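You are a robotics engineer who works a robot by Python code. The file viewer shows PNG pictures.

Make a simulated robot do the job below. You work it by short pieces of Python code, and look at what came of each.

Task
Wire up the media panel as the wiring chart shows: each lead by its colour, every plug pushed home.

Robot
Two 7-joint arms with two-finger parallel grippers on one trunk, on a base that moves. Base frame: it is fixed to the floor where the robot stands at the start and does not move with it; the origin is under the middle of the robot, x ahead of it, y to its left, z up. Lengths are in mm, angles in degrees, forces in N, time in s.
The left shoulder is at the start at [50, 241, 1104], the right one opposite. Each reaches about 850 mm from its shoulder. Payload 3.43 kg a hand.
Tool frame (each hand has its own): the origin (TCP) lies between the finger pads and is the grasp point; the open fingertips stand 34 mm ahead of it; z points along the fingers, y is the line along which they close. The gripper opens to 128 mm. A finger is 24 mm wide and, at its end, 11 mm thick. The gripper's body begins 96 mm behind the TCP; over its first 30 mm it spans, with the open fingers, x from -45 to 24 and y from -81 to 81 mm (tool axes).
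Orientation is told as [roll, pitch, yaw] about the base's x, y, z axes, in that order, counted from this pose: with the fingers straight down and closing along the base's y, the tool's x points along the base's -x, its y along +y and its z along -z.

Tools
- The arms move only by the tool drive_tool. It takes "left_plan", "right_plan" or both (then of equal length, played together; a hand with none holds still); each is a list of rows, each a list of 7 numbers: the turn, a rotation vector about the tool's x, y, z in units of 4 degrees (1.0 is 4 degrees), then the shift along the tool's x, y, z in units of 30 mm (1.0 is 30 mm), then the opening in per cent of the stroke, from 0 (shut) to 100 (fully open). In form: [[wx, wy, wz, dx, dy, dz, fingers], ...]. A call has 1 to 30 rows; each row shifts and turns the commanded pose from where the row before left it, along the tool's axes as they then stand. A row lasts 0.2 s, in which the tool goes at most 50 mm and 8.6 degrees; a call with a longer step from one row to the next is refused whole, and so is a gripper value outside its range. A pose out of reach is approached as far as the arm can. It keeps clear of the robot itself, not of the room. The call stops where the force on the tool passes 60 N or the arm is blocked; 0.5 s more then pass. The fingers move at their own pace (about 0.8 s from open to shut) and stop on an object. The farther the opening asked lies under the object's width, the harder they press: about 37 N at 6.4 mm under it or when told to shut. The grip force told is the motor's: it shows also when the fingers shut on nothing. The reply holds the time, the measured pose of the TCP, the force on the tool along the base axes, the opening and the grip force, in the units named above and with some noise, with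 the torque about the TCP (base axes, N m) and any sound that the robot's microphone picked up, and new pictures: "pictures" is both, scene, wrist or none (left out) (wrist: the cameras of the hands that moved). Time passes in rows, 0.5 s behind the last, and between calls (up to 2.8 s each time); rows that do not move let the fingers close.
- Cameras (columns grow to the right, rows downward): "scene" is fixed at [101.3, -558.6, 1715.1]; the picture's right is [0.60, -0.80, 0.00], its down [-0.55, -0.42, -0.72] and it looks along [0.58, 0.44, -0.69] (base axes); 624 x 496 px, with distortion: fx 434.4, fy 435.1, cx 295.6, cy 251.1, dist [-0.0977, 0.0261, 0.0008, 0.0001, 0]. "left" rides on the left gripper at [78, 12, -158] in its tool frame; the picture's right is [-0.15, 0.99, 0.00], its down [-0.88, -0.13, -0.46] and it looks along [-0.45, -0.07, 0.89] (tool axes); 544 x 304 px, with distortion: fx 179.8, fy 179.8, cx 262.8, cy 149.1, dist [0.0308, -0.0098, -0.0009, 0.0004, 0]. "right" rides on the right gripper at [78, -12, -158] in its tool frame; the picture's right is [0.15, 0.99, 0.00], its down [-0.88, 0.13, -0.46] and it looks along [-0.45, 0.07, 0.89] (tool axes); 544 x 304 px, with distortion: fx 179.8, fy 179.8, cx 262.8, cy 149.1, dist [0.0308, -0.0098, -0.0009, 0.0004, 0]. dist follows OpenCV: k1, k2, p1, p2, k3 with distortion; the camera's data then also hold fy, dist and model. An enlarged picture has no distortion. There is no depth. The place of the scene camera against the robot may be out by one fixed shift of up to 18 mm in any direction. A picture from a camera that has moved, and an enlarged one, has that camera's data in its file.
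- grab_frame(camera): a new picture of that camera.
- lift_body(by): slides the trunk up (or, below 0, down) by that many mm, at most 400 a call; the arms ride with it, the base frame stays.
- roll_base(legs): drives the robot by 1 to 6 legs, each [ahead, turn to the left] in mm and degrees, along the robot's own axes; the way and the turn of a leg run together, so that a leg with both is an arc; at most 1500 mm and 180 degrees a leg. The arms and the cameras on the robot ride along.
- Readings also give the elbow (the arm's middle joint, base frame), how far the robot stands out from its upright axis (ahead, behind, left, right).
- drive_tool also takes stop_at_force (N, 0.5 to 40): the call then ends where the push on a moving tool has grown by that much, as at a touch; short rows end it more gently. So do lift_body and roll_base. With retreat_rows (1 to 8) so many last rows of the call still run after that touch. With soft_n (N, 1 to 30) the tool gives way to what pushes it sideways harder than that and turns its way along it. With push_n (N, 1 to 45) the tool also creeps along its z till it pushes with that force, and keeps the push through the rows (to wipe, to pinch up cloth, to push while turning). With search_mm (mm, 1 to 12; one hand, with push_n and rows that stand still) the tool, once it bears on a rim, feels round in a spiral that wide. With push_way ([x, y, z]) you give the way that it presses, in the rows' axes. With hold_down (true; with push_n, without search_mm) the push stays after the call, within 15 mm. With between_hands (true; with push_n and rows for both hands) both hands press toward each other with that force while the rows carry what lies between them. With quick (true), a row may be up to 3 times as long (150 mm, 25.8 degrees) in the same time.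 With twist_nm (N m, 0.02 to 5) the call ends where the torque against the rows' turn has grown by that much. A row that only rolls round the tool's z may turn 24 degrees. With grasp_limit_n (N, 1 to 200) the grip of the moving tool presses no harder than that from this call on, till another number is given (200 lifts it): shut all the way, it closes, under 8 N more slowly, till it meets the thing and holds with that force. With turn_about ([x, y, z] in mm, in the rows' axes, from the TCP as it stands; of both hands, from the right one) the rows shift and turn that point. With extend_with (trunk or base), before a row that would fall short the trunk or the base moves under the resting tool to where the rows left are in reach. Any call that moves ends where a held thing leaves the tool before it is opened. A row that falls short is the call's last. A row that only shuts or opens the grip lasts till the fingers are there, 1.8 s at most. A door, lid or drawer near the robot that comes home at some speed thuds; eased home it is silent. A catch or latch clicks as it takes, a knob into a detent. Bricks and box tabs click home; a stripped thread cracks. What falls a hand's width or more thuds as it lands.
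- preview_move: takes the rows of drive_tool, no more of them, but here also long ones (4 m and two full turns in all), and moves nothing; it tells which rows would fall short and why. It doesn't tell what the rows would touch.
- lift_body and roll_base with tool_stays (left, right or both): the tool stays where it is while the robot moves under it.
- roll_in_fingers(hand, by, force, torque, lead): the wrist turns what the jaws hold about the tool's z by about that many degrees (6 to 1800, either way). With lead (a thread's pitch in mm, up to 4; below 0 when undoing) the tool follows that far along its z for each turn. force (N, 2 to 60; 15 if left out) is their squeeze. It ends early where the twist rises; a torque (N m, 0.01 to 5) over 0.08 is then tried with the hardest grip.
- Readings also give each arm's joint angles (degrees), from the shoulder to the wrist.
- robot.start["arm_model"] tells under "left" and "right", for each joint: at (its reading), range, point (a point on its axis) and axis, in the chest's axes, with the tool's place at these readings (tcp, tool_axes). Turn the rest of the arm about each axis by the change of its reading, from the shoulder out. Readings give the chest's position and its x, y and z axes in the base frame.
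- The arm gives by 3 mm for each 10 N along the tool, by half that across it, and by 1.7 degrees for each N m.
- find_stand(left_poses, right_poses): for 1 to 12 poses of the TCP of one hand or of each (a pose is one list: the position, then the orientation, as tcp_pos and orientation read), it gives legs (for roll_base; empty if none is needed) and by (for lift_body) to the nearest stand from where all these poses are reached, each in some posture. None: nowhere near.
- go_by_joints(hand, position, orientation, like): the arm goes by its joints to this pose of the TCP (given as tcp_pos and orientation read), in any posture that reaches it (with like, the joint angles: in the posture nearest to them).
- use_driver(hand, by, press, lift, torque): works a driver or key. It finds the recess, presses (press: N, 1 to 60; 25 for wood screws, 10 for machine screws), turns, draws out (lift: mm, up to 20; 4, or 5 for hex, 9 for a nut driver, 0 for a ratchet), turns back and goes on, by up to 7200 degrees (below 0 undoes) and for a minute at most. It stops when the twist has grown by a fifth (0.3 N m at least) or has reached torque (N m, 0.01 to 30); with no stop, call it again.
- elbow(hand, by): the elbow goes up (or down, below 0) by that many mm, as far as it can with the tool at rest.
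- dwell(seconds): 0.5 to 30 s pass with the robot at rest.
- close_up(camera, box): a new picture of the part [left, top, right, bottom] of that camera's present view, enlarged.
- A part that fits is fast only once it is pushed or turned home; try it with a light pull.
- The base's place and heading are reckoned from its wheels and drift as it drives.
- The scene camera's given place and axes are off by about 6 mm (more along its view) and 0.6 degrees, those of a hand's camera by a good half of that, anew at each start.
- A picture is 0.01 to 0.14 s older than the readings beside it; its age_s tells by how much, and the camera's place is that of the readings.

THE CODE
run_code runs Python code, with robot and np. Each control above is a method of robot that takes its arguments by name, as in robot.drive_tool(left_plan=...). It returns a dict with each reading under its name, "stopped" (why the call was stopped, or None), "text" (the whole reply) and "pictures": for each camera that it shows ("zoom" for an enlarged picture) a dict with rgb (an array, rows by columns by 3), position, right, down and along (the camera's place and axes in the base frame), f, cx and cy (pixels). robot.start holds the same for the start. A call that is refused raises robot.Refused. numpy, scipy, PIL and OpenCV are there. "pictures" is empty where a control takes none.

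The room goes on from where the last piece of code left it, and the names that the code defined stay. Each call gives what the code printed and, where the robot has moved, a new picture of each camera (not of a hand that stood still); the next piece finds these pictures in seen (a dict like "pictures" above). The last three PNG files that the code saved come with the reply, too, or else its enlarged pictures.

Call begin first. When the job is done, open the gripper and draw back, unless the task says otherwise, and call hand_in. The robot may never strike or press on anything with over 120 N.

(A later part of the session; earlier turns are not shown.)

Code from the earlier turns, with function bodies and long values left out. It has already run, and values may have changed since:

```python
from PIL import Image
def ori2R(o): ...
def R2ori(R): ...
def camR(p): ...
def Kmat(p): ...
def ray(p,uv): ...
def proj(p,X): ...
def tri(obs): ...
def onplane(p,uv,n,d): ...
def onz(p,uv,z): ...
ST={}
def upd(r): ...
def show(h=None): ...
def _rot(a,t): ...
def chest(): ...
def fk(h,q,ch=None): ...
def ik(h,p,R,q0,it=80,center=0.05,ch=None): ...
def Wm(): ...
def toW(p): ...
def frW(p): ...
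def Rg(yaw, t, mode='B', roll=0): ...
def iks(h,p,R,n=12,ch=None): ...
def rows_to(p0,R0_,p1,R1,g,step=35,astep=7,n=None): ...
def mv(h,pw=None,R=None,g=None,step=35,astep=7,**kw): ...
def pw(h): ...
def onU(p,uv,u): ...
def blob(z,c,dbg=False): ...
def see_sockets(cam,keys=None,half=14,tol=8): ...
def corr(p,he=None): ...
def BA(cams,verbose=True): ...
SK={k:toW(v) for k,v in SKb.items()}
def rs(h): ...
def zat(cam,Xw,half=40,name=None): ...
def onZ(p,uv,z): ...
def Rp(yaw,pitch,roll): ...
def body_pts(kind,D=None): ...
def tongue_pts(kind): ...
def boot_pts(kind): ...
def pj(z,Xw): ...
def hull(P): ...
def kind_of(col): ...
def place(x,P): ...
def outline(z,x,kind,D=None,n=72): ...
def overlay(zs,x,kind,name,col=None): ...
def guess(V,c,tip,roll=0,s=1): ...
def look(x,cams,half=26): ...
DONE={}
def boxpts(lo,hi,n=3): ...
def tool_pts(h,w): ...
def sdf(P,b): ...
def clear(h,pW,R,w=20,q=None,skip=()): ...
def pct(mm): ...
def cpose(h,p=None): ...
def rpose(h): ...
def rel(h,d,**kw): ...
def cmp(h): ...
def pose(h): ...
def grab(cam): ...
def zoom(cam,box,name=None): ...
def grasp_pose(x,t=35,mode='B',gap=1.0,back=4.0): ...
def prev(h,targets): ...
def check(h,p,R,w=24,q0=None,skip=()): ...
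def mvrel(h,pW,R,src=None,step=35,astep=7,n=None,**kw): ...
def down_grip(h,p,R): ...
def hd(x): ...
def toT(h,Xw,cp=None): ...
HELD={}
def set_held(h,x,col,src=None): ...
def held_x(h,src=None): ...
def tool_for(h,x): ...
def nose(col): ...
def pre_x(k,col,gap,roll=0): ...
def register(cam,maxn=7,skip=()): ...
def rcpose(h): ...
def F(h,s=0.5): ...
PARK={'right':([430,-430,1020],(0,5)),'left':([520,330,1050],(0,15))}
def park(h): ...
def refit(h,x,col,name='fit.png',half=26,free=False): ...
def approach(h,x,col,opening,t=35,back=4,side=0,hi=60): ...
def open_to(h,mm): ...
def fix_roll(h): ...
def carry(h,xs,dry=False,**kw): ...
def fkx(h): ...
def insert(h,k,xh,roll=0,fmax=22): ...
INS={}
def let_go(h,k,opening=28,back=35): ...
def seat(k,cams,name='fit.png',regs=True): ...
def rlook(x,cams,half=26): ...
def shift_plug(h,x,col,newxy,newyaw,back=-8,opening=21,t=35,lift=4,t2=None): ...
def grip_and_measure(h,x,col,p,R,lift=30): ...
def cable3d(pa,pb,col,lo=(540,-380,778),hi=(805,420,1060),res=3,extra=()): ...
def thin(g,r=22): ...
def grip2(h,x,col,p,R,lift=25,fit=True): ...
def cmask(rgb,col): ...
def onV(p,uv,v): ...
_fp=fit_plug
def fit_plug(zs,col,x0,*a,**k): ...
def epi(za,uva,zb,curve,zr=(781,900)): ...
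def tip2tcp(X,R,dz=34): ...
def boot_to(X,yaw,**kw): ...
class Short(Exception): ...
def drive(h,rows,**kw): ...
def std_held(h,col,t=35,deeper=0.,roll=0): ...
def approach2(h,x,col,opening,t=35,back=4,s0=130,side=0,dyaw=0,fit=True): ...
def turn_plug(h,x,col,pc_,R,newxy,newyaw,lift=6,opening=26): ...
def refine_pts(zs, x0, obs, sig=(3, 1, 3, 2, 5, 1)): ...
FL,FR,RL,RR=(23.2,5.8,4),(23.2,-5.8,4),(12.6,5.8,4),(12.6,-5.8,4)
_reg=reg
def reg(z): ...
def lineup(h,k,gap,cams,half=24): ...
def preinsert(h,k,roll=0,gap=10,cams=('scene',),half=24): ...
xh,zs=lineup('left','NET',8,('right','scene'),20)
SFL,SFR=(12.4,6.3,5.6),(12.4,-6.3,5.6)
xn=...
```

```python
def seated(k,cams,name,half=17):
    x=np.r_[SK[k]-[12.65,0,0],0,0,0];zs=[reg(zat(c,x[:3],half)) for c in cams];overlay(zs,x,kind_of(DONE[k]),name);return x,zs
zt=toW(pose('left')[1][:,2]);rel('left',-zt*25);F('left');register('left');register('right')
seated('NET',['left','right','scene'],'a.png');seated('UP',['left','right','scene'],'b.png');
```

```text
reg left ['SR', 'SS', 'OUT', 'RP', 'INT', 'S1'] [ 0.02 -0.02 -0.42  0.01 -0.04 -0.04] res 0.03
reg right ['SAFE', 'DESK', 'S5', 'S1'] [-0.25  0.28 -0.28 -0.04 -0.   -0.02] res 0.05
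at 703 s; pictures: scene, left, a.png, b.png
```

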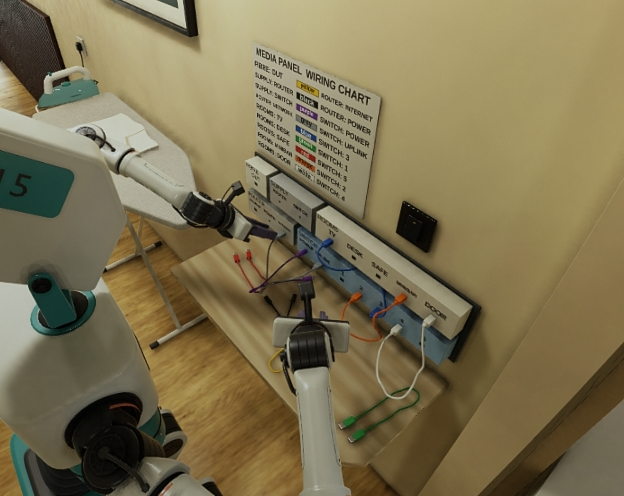

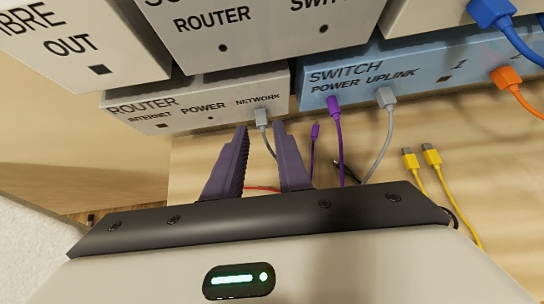

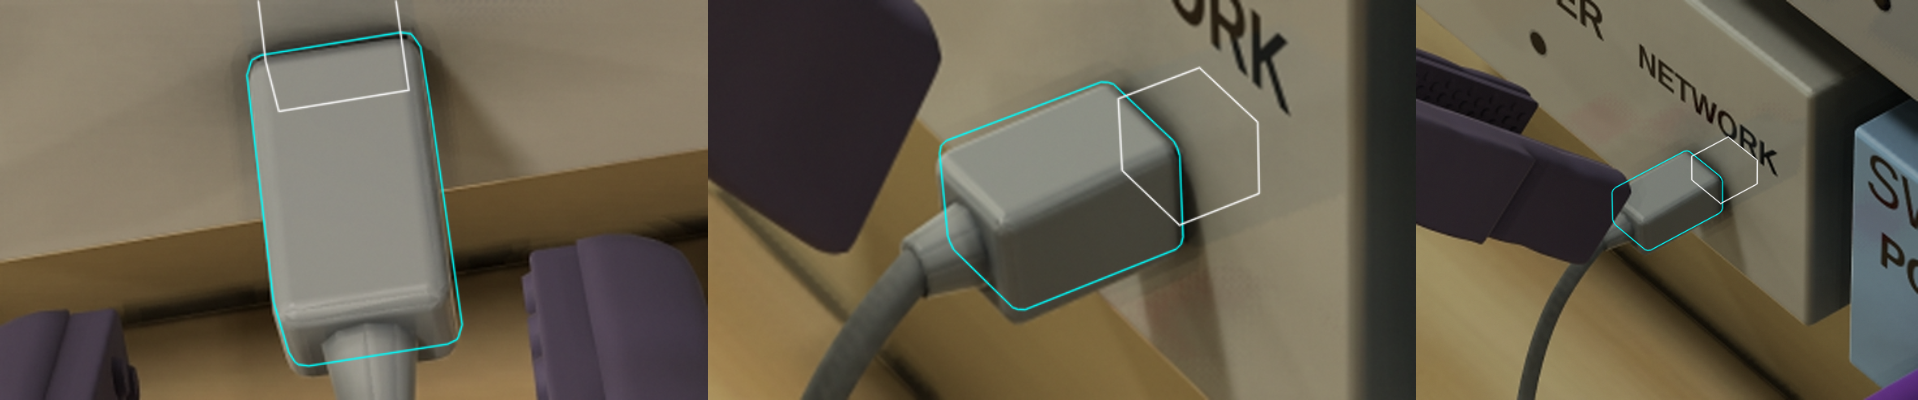

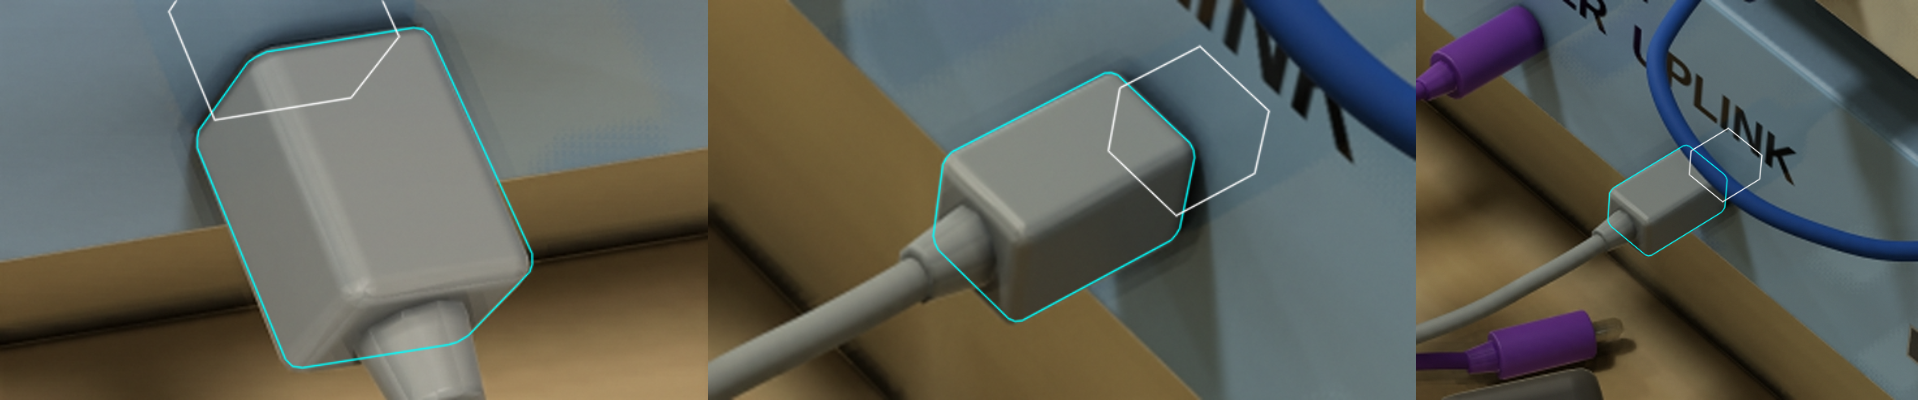

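```python
import inspect
print(DONE)
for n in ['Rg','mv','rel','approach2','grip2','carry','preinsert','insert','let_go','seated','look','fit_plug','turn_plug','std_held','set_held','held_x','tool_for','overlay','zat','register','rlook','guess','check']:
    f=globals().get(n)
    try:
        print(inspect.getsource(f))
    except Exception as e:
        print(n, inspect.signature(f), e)
for c in ['scene','left','right']:
    grab(c)
print(pw('left'),pw('right'))
```

```text
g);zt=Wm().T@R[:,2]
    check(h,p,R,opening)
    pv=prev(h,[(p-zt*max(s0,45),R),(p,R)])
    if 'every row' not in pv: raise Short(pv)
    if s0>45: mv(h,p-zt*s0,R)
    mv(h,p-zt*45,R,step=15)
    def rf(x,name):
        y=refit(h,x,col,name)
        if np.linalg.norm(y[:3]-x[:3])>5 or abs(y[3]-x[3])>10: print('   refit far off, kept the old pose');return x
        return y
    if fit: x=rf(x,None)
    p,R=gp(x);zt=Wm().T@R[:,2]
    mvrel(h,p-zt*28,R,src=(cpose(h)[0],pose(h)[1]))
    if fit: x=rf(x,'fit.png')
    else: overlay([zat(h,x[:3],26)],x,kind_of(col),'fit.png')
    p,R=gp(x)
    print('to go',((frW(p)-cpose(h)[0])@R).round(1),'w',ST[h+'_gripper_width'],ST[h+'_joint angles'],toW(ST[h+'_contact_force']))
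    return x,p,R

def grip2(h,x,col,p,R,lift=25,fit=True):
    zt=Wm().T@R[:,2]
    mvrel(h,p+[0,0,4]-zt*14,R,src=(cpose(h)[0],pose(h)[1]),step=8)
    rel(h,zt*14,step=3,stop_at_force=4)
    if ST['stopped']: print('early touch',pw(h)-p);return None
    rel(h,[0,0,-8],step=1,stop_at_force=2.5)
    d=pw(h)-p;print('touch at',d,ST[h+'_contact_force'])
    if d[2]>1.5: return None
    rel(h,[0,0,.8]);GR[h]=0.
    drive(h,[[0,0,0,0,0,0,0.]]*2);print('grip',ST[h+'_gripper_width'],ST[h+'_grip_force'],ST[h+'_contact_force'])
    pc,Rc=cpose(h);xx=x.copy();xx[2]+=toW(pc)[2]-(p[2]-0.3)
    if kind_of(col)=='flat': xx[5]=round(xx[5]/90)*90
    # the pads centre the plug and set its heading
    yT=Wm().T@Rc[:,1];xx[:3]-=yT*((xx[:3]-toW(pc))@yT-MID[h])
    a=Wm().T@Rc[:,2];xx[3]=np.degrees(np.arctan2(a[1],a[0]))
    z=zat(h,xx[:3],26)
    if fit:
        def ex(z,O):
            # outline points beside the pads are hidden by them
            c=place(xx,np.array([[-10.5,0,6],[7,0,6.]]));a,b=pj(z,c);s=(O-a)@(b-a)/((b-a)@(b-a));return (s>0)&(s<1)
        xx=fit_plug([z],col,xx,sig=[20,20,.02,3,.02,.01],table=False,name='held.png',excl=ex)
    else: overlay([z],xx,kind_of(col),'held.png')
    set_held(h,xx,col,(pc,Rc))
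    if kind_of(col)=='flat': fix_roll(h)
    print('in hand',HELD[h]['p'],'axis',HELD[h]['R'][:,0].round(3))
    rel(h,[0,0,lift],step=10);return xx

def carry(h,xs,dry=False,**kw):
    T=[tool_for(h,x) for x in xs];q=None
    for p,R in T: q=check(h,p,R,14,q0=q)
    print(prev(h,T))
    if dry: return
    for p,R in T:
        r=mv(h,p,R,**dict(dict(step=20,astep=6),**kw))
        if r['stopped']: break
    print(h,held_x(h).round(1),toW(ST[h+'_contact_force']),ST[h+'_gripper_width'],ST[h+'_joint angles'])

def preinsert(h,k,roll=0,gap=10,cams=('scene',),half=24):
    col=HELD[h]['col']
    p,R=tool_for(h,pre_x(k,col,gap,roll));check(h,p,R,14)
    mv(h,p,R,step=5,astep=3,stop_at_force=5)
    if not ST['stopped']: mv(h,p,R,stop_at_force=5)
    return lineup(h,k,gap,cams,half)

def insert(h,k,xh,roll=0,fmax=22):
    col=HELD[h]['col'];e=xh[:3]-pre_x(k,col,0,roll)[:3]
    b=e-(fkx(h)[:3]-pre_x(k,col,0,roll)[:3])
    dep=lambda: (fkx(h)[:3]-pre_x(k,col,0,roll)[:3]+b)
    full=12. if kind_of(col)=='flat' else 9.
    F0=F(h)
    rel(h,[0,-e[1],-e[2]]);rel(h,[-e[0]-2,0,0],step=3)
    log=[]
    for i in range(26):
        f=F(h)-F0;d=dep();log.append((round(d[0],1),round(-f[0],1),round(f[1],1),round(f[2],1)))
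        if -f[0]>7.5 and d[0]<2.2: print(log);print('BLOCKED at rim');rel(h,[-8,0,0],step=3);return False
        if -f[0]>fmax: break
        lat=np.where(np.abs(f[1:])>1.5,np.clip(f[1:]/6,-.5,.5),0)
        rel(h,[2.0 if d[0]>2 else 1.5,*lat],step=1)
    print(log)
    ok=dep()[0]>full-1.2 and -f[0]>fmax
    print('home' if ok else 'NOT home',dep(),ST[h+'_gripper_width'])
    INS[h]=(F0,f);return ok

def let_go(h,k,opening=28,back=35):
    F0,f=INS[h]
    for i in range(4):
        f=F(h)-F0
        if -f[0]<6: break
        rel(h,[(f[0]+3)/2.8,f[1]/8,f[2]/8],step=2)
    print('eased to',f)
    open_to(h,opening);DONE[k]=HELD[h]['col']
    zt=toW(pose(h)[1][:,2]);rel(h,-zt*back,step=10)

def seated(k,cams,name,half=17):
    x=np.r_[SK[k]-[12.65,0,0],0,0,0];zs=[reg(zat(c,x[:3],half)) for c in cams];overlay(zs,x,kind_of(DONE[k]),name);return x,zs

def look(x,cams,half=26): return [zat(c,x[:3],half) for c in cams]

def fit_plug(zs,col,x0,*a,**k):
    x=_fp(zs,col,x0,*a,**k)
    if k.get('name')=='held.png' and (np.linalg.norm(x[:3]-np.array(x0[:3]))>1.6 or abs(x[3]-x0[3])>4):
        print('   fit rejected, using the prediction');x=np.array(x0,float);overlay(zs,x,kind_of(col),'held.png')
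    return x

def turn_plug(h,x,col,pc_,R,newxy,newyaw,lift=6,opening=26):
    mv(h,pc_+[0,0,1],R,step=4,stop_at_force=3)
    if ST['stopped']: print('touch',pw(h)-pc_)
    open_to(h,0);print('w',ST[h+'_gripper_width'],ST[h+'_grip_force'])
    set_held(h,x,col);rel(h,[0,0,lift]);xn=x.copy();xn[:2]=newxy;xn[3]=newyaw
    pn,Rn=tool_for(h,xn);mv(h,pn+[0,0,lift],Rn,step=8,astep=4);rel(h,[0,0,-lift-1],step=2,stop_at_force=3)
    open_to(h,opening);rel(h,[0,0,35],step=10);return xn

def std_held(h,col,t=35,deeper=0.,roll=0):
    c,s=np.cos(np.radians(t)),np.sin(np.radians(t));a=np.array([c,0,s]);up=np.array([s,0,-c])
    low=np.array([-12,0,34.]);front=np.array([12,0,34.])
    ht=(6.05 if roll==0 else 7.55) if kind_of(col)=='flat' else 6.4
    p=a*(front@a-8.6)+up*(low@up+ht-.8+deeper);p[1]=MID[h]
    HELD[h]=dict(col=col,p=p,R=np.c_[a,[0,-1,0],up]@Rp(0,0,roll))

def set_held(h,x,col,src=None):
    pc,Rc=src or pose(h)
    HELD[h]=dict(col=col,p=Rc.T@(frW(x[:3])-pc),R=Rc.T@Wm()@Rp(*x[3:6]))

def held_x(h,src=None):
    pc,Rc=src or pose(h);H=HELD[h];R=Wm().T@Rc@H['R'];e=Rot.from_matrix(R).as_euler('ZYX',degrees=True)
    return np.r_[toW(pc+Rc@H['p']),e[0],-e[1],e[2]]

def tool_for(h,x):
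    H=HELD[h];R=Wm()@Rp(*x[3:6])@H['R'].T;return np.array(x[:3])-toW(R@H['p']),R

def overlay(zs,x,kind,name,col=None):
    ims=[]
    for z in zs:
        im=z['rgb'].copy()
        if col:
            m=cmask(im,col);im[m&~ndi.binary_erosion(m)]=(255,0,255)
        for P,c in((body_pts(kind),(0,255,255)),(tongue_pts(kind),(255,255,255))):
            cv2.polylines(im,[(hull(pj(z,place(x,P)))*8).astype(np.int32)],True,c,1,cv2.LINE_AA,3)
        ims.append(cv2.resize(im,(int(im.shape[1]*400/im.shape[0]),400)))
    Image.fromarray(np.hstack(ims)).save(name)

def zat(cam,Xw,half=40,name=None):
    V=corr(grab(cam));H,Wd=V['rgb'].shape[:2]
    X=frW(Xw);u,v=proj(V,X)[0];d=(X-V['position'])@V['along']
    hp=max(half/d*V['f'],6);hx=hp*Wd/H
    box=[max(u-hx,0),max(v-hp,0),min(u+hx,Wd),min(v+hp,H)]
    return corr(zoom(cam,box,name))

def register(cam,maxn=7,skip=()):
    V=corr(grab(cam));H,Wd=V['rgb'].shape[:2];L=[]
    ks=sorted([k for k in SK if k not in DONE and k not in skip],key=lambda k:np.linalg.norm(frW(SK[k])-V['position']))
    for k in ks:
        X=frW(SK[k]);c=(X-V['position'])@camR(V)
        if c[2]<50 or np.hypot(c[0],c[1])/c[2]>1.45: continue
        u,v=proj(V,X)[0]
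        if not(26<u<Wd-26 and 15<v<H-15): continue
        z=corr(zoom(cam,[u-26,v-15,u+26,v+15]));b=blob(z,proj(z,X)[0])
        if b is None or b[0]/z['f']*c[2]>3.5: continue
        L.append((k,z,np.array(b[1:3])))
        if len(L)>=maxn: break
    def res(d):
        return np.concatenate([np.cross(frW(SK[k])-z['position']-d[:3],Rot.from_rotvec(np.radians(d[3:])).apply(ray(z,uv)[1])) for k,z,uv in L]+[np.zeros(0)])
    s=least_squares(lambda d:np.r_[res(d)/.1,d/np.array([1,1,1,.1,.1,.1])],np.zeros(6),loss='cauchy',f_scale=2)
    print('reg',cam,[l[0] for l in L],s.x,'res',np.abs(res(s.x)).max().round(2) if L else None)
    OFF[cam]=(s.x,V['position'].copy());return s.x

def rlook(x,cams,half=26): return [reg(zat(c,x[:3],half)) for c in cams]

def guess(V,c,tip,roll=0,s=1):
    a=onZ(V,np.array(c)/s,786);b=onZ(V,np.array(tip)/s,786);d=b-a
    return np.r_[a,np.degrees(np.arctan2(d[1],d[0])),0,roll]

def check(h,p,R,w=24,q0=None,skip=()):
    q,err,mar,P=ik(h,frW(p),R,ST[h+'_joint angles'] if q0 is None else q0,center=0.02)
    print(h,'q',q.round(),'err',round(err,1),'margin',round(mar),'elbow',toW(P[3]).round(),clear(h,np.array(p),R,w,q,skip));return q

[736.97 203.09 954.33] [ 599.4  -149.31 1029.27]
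at 703 s; pictures: none, as the robot has not moved
```

```python
print(DONE)
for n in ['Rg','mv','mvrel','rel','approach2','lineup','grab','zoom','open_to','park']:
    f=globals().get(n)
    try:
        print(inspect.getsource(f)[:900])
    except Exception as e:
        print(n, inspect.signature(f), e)
for c in ['scene','left','right']:
    V=grab(c); Image.fromarray(V['rgb']).resize((V['rgb'].shape[1]*2,V['rgb'].shape[0]*2),Image.LANCZOS).save(c+'.png')
```

```text
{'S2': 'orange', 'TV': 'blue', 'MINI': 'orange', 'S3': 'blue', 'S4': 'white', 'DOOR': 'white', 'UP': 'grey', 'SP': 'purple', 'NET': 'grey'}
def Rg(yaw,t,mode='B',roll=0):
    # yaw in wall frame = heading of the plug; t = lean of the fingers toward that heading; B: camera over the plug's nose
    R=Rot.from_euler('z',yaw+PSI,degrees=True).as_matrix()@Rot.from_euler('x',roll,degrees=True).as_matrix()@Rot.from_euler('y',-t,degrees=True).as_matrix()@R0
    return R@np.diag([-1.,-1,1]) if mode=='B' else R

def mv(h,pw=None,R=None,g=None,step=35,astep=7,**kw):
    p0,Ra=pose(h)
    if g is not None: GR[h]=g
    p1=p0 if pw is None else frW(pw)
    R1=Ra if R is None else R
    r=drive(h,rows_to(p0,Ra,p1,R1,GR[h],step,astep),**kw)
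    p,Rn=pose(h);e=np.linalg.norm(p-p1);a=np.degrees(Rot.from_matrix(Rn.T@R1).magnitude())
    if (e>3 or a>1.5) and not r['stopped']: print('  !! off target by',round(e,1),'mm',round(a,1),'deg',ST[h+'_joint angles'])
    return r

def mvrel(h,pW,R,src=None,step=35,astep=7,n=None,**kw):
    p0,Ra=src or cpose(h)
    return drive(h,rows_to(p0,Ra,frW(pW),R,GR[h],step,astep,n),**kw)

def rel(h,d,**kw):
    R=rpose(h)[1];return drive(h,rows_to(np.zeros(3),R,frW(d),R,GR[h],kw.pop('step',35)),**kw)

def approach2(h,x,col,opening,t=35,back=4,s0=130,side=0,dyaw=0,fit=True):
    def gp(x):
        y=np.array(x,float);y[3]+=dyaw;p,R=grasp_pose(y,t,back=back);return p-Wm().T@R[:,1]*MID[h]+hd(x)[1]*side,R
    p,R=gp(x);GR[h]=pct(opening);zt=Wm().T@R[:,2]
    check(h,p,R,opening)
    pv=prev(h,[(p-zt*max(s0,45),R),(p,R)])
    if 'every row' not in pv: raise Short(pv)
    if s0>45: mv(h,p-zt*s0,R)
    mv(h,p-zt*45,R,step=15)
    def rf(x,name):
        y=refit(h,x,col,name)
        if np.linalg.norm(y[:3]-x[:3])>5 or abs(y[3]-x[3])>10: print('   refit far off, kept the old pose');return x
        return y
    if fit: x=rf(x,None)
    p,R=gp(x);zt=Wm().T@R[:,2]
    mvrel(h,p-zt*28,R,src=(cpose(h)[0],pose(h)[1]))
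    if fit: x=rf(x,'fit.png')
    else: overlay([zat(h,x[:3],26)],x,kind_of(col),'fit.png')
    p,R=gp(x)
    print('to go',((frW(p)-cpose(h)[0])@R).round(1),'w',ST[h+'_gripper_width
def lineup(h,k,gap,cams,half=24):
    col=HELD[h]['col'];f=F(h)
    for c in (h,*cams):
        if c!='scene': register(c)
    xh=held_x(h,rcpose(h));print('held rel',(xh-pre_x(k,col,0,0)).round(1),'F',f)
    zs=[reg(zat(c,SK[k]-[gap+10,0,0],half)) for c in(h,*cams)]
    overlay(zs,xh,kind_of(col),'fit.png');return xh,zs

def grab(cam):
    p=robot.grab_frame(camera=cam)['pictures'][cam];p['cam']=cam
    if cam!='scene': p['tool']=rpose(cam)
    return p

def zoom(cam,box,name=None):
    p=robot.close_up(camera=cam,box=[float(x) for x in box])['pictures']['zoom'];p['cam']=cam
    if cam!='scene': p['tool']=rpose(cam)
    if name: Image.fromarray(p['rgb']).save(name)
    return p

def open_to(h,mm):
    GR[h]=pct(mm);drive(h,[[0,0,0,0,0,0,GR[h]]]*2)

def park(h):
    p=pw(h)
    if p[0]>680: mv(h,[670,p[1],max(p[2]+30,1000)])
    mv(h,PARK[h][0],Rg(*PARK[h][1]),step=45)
at 703 s; pictures: scene.png, left.png, right.png
```

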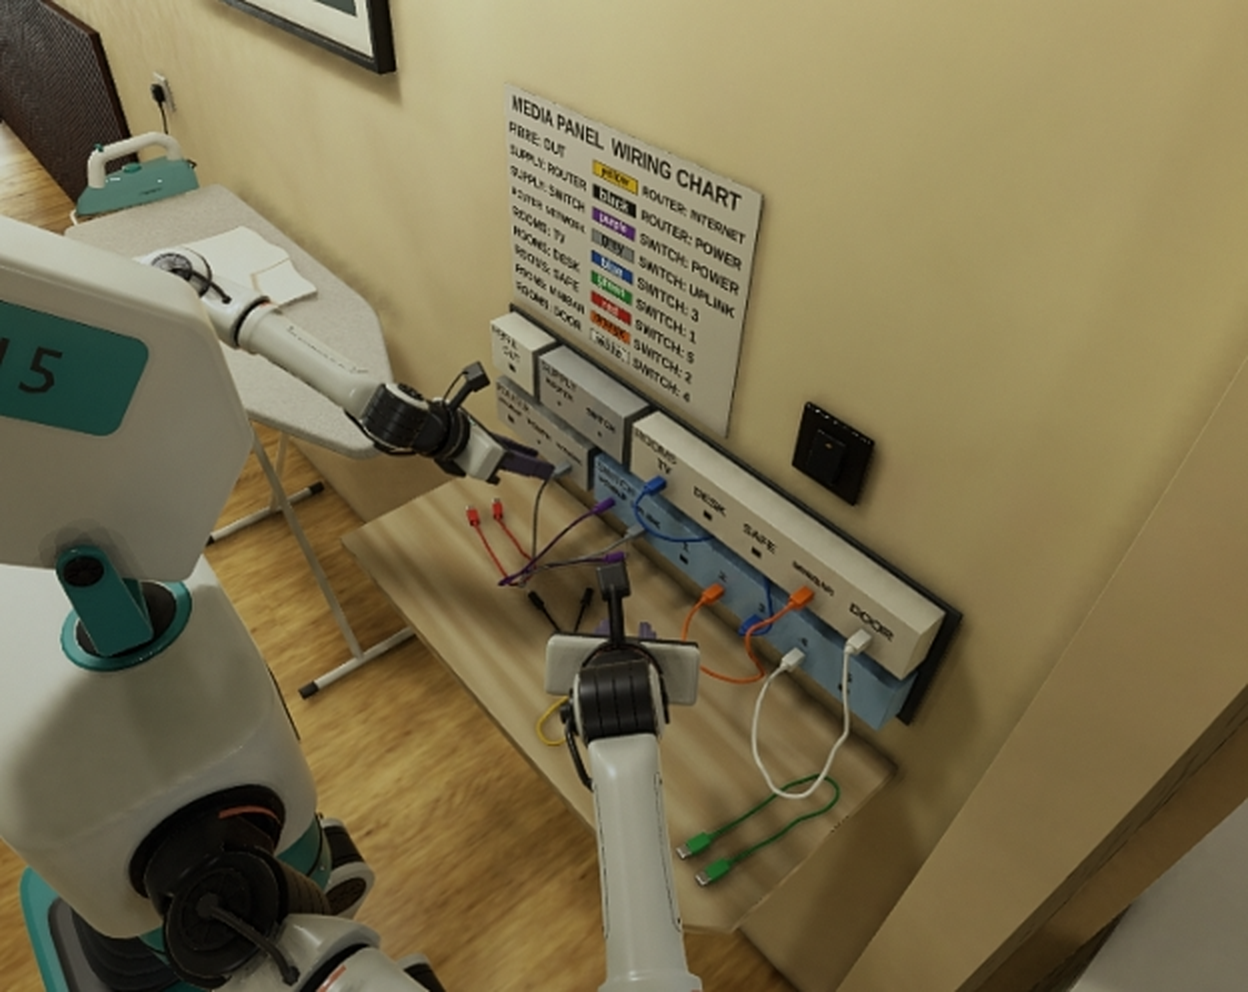

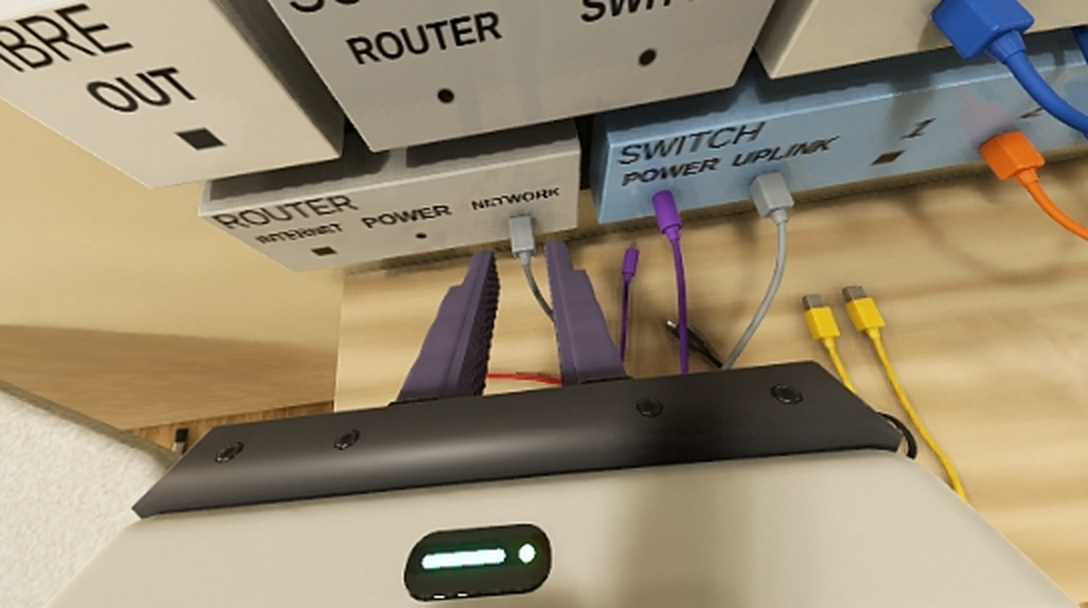

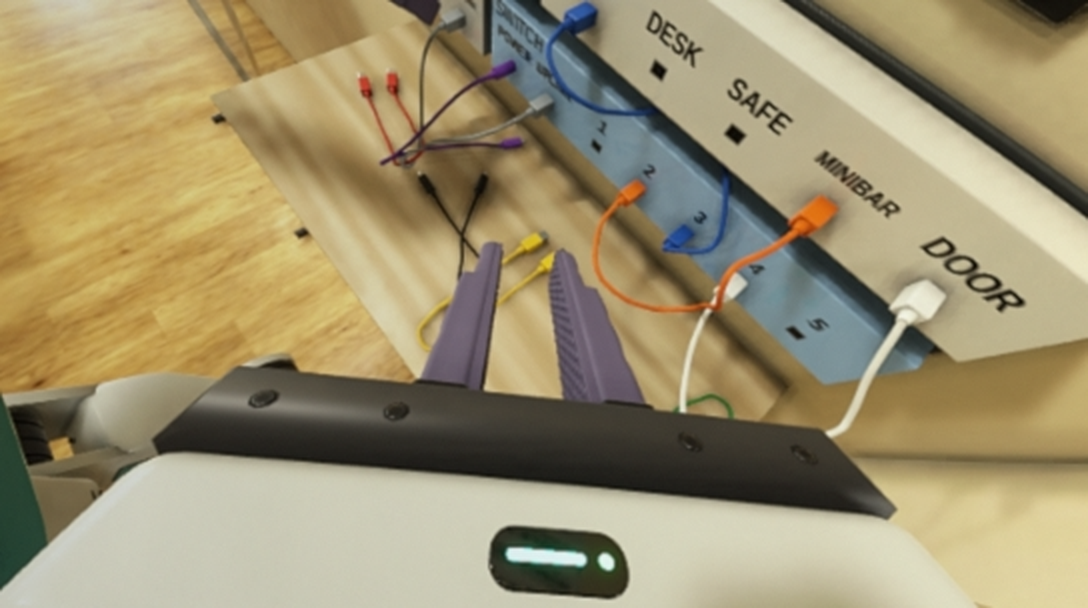

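```python
register('left');register('right')
x,zs=seated('NET',['left','right'],'a.png')
print(HELD['left'],INS['left'])
print(tool_for('left',x)[0],pw('left'))
z=zat('scene',[700,190,800],130,'b.png')
z2=zat('right',[700,190,800],130,'c.png')
```

```text
reg left ['SR', 'SS', 'OUT', 'RP', 'INT', 'S1'] [ 0.02 -0.02 -0.42  0.01 -0.04 -0.04] res 0.03
reg right ['SAFE', 'DESK', 'S5', 'S1'] [-0.25  0.28 -0.28 -0.04 -0.   -0.02] res 0.05
{'col': 'grey', 'p': array([ 2.93,  0.85, 32.43]), 'R': array([[ 0.7 , -0.02,  0.72],
       [-0.02, -1.  ,  0.  ],
       [ 0.72, -0.02, -0.7 ]])} (array([ 0.01,  0.36, -0.24]), array([-21.52,   0.37,   0.81]))
[771.63 203.04 925.84] [736.97 203.09 954.33]
at 703 s; pictures: a.png, b.png, c.png
```

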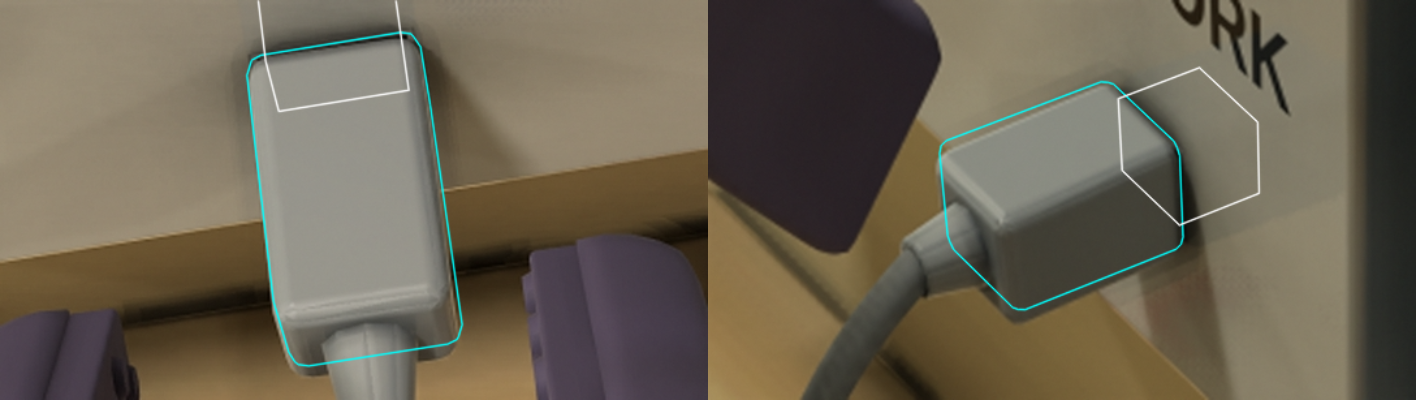

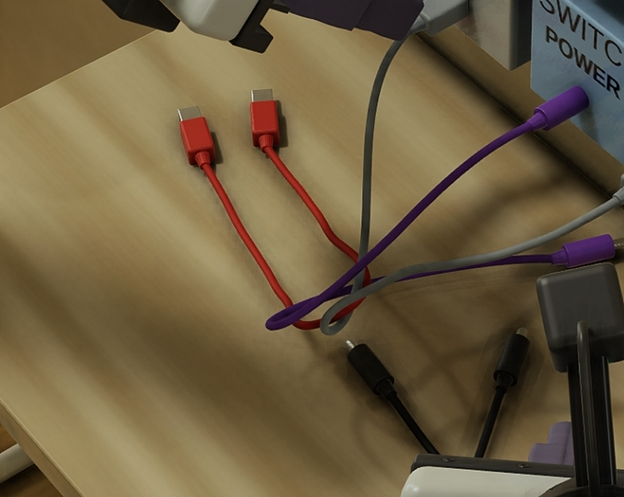

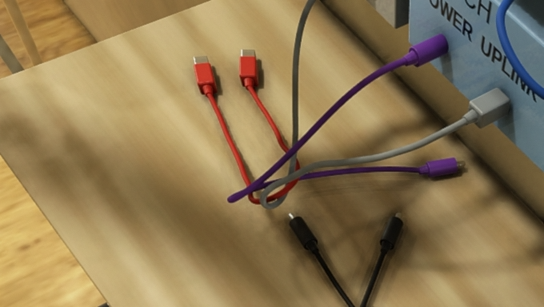

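```python
rel('left',[-40,0,35])
mv('left',[560,250,960],Rg(-20,20,'B'))
z1=zat('left',[690,180,810],100,'a.png')
z2=zat('right',[660,185,805],55,'b.png')
z3=zat('left',[660,185,805],55,'c.png')
```

```text
at 705 s; pictures: scene, left, a.png, b.png, c.png
```

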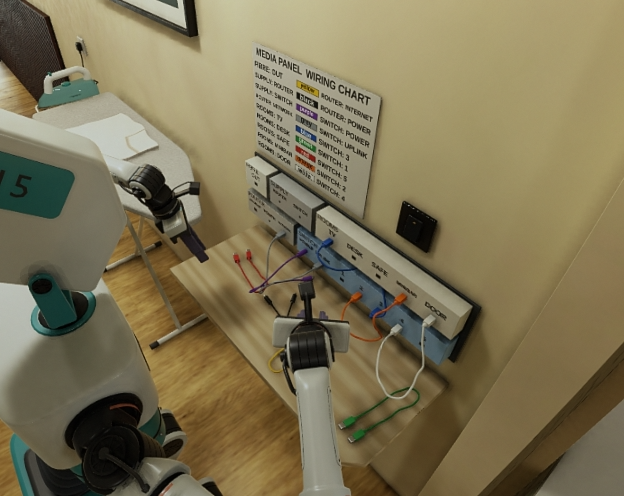

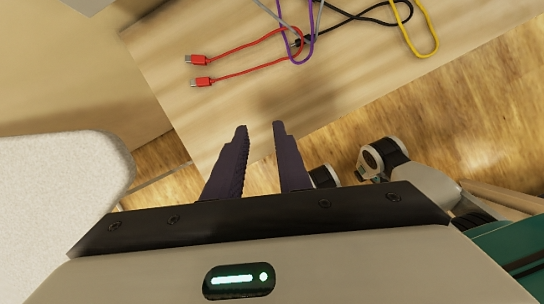

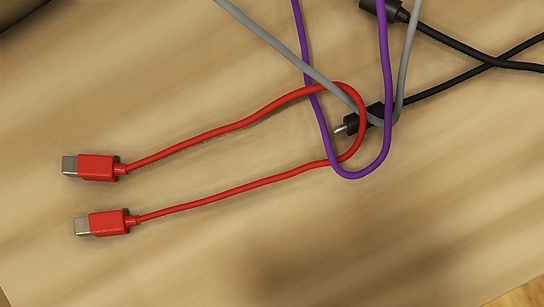

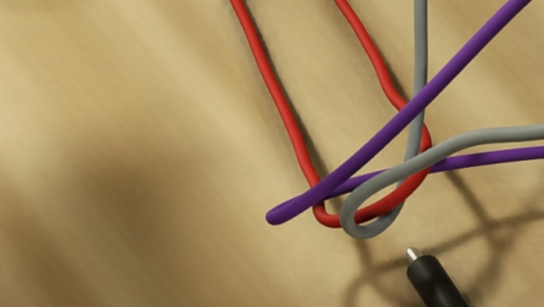

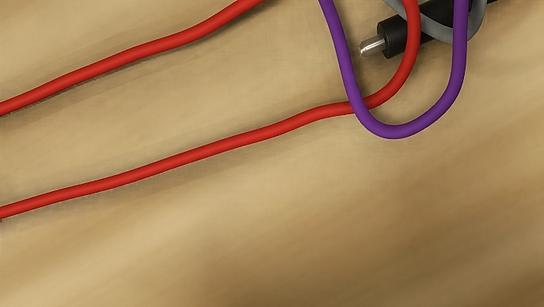

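```python
x0=guess(z1,(108,222),(75,226));print(x0)
zs=look(x0,['left','scene','right'])
xr=fit_plug(zs,'red',x0,name='a.png');print(xr)
x1=guess(z1,(97,167),(65,165));zs=look(x1,['left','scene','right'])
xr1=fit_plug(zs,'red',x1,name='b.png');print(xr1)
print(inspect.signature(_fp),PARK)
```

```text
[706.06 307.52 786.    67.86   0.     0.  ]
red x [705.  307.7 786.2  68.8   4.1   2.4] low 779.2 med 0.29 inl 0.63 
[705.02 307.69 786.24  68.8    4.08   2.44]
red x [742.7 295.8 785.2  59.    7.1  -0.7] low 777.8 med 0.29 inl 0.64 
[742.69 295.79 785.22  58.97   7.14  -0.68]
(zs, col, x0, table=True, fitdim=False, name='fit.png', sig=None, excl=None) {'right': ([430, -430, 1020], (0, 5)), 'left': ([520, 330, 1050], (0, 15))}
at 705 s; pictures: a.png, b.png
```

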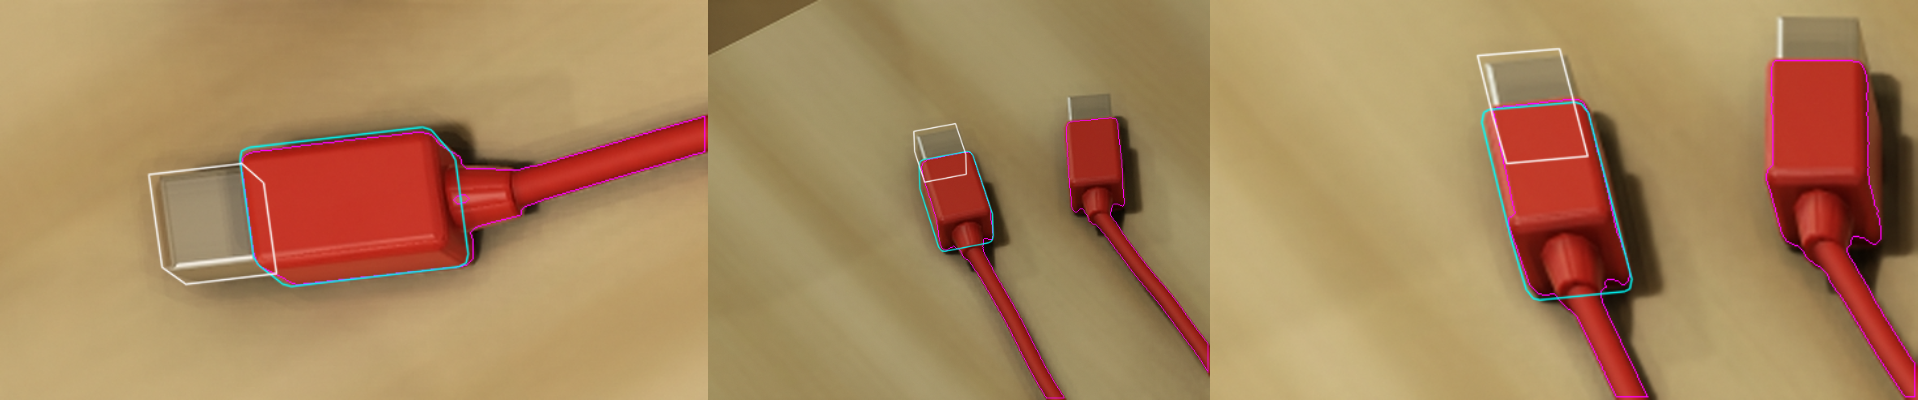

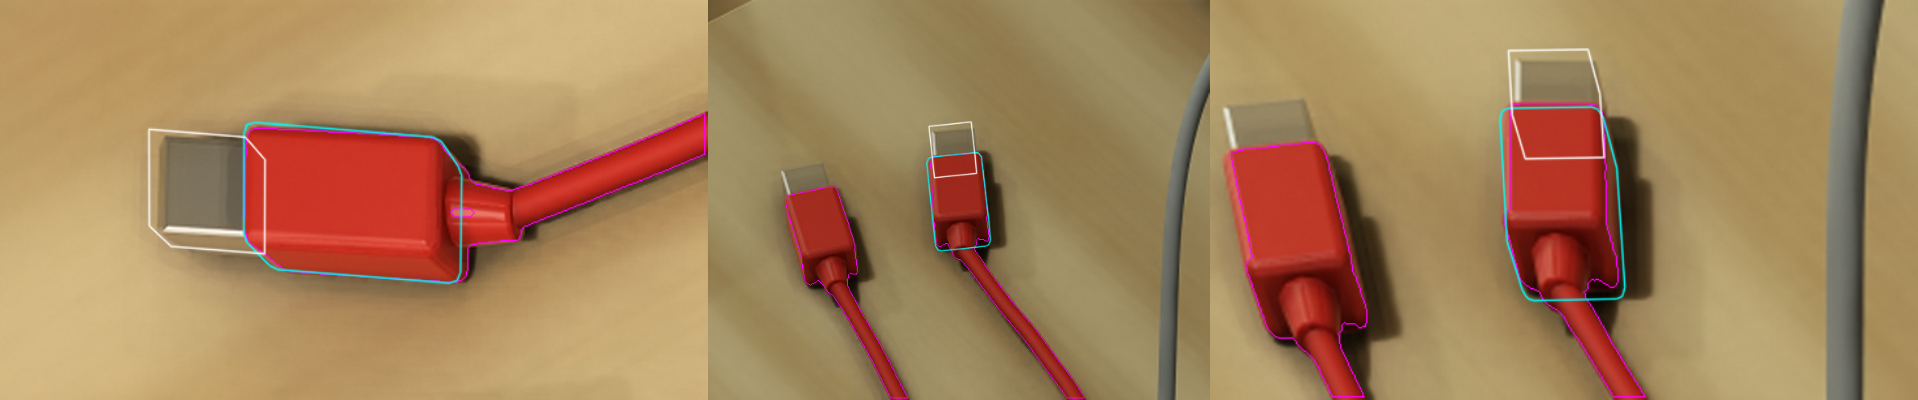

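```python
xr[2]=786.3;xr[4:]=0
p,R=grasp_pose(xr,30,back=4)
check('left',p,R,26)
zt=Wm().T@R[:,2]
mv('left',[620,270,960],Rg(30,25,'B'))
xr,p,R=approach2('left',xr,'red',26,t=30,s0=110)
```

```text
left q [  93.   33. -108.   88. -111.   91.  129.] err 0.0 margin 24 elbow [ 481.  410. 1108.] [(18, 'body', 'pl_NET'), (22, 'fing', 'table'), (46, 'body', 'panel')]
left q [  93.   33. -108.   88. -111.   92.  129.] err 0.0 margin 23 elbow [ 482.  410. 1108.] [(19, 'body', 'pl_NET'), (22, 'fing', 'table'), (46, 'body', 'panel')]
red x [706.1 306.1 786.3  67.2   0.    1.6] low 780.1 med 0.1 inl 0.97 
red x [704.6 307.2 786.3  67.4   0.    2.2] low 780.0 med 0.09 inl 0.98 
to go [ 1.  -0.8 26.6] w 25.5 [106.9, 26.0, -126.2, 89.9, -97.8, 81.7, 132.1] [-0.28  0.35  0.  ]
at 711 s; pictures: scene, left, fit.png
```

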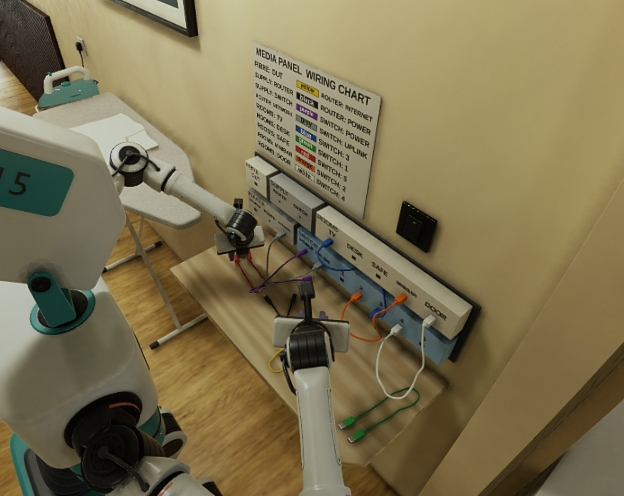

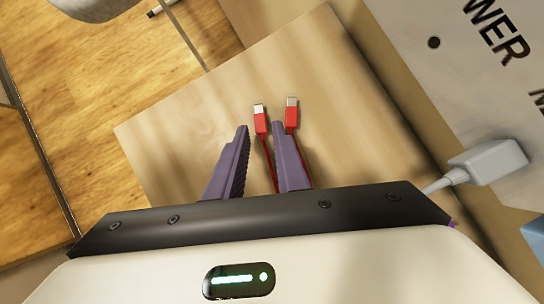

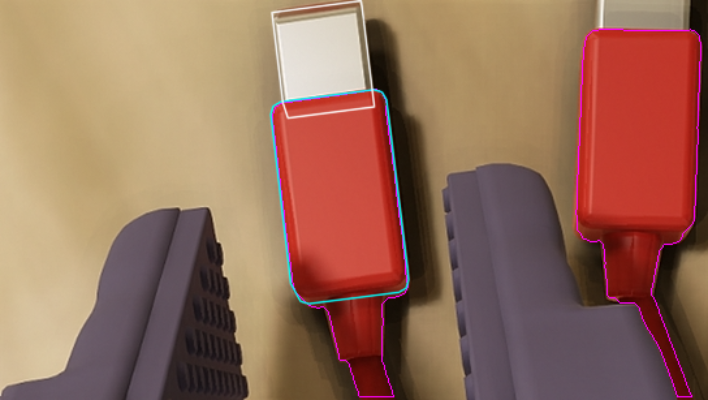

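```python
xx=grip2('left',xr,'red',p,R,lift=20)
z=zat('right',[690,230,820],120,'a.png')
```

```text
STOP stopped in row 8 (left hand): the force on the tool changed by as much as was asked; the commanded pose now lies on the row's line, as far along as the tool got
touch at [ 1.64  0.76 -1.77] [-0.3, -0.4, -0.5]
grip 14.0 37.2 [0.0, -0.6, 0.1]
red x [705.2 307.2 786.7  67.8   0.    0. ] low 780.7 med 0.12 inl 0.76 
in hand [ 0.33  0.06 34.93] axis [ 0.87 -0.01  0.5 ]
at 718 s; pictures: scene, left, held.png, a.png
```

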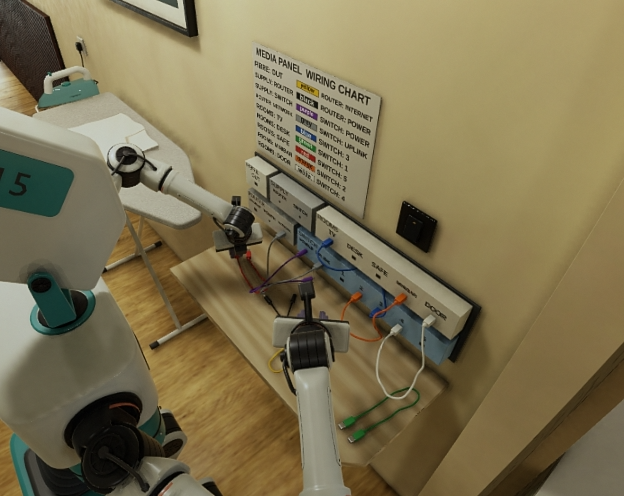

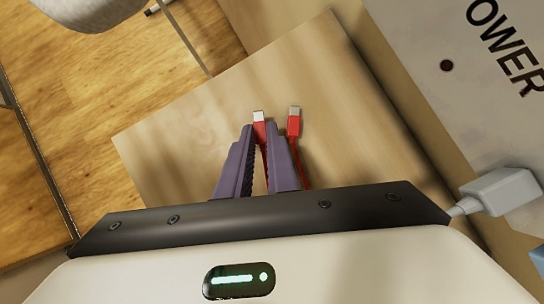

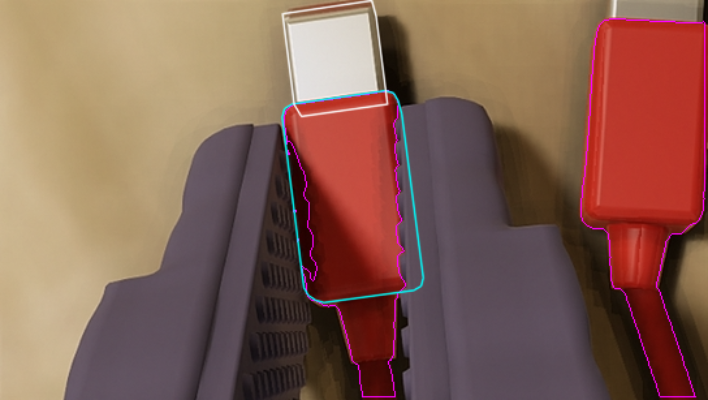

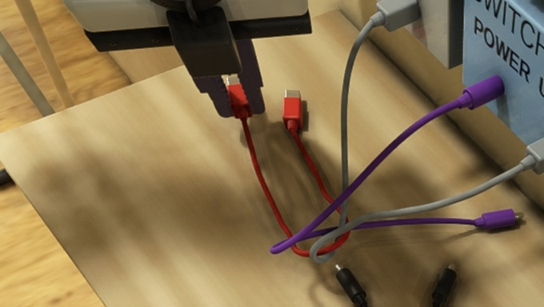

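```python
carry('left',[np.array([680,350,860,68,0,0.]),np.array([650,375,930,68,0,0.])],stop_at_force=3)
z=zat('right',[690,230,840],130,'a.png');z=zat('scene',[690,230,840],150,'b.png')
```

```text
left q [ 104.   43. -110.   99. -106.   95.  125.] err 0.0 margin 20 elbow [ 447.  458. 1153.] [(71, 'body', 'pl_NET'), (72, 'body', 'panel'), (75, 'fing', 'board')]
left q [ 116.   49. -112.  106. -100.  100.  122.] err 0.0 margin 15 elbow [ 411.  484. 1192.] [(84, 'fing', 'board'), (102, 'body', 'panel'), (137, 'fing', 'panel')]
every row is in reach
left [649.5 373.3 930.2  68.3   0.1   0.1] [-0.63  0.58 -0.2 ] 14.0 [124.9, 45.4, -123.9, 105.8, -94.0, 93.1, 122.8]
at 725 s; pictures: scene, left, a.png, b.png
```

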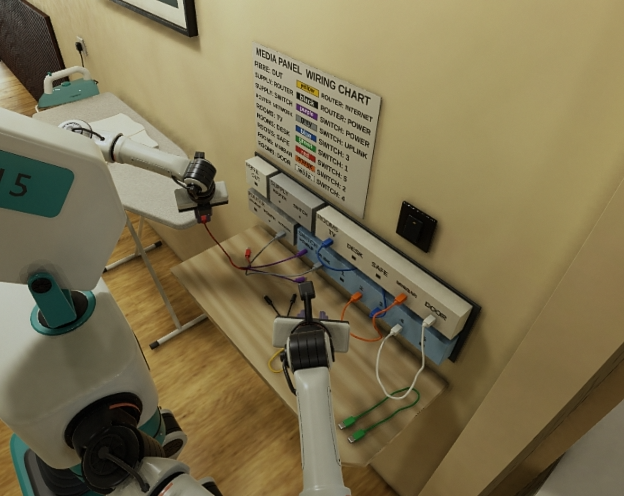

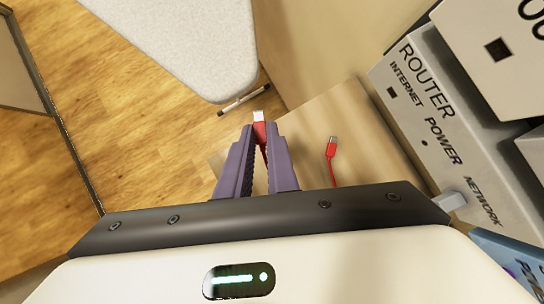

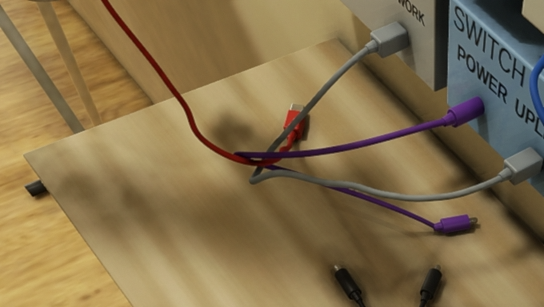

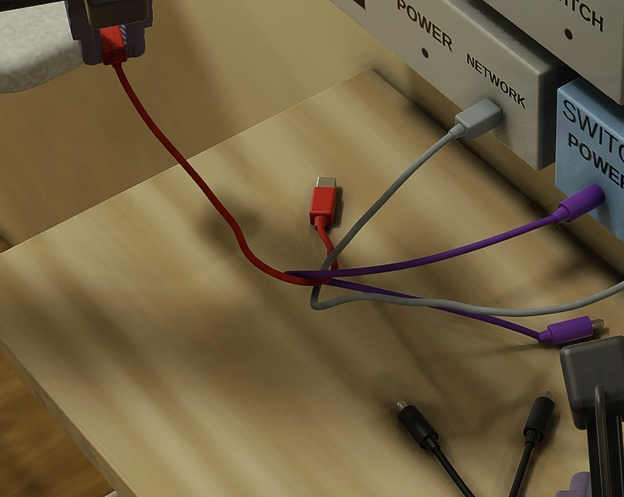

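```python
carry('left',[np.array([610,390,1010,60,0,0.])],stop_at_force=3)
z=zat('right',[670,250,890],130,'a.png');z=zat('scene',[670,250,890],150,'b.png')
```

```text
left q [ 130.   57. -110.  114.  -93.  106.  111.] err 0.0 margin 9 elbow [ 361.  513. 1217.] [(144, 'fing', 'board'), (164, 'body', 'panel'), (179, 'fing', 'panel')]
every row is in reach
left [ 610.3  391.4 1009.    60.    -0.    -0.3] [ 0.04 -0.2   0.8 ] 14.0 [137.6, 55.1, -120.5, 114.3, -90.4, 100.5, 111.1]
at 730 s; pictures: scene, left, a.png, b.png
```

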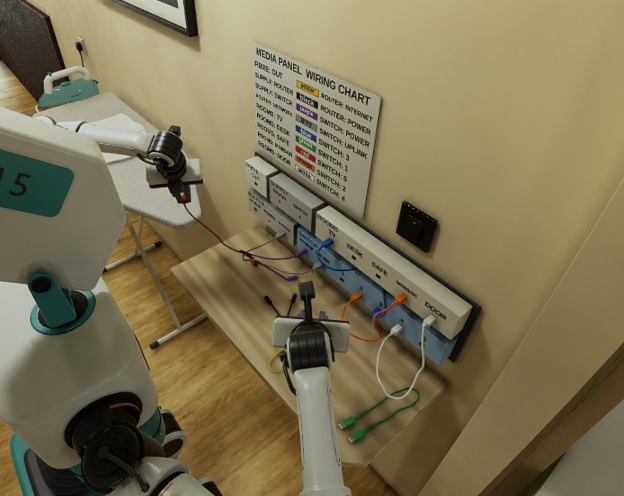

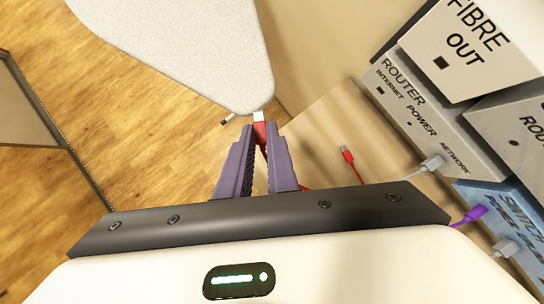

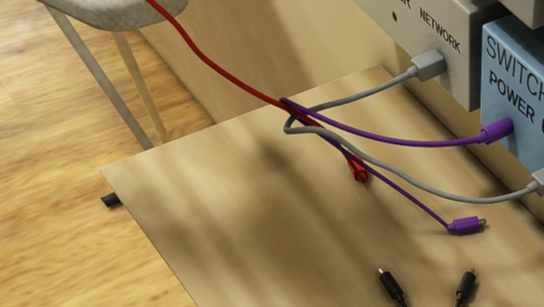

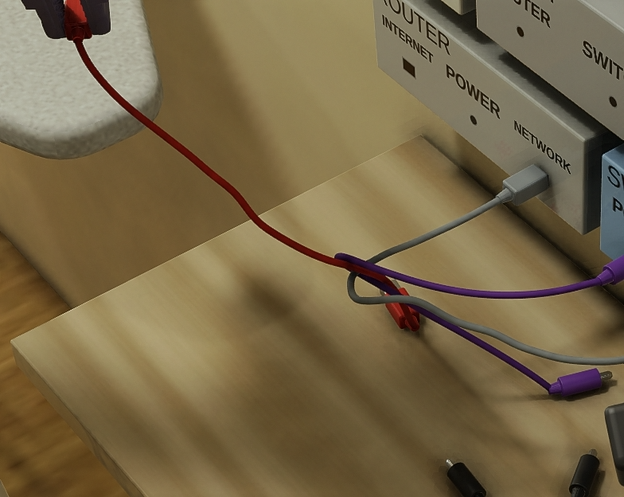

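```python
carry('left',[np.array([580,380,1110,35,0,0.])],stop_at_force=2.5)
z=zat('right',[670,250,920],130,'a.png');z=zat('scene',[670,250,920],150,'b.png')
```

```text
left q [140.  63. -99. 116. -85. 111.  83.] err 0.0 margin 4 elbow [ 318.  533. 1223.] [(226, 'fing', 'panel'), (240, 'fing', 'board'), (248, 'cam', 'wall')]
every row is in reach
left [ 579.4  381.1 1108.7   34.9    0.2   -0. ] [ 0.28 -0.86 -0.9 ] 14.0 [150.1, 62.3, -111.1, 115.9, -82.4, 106.0, 81.9]
at 735 s; pictures: scene, left, a.png, b.png
```

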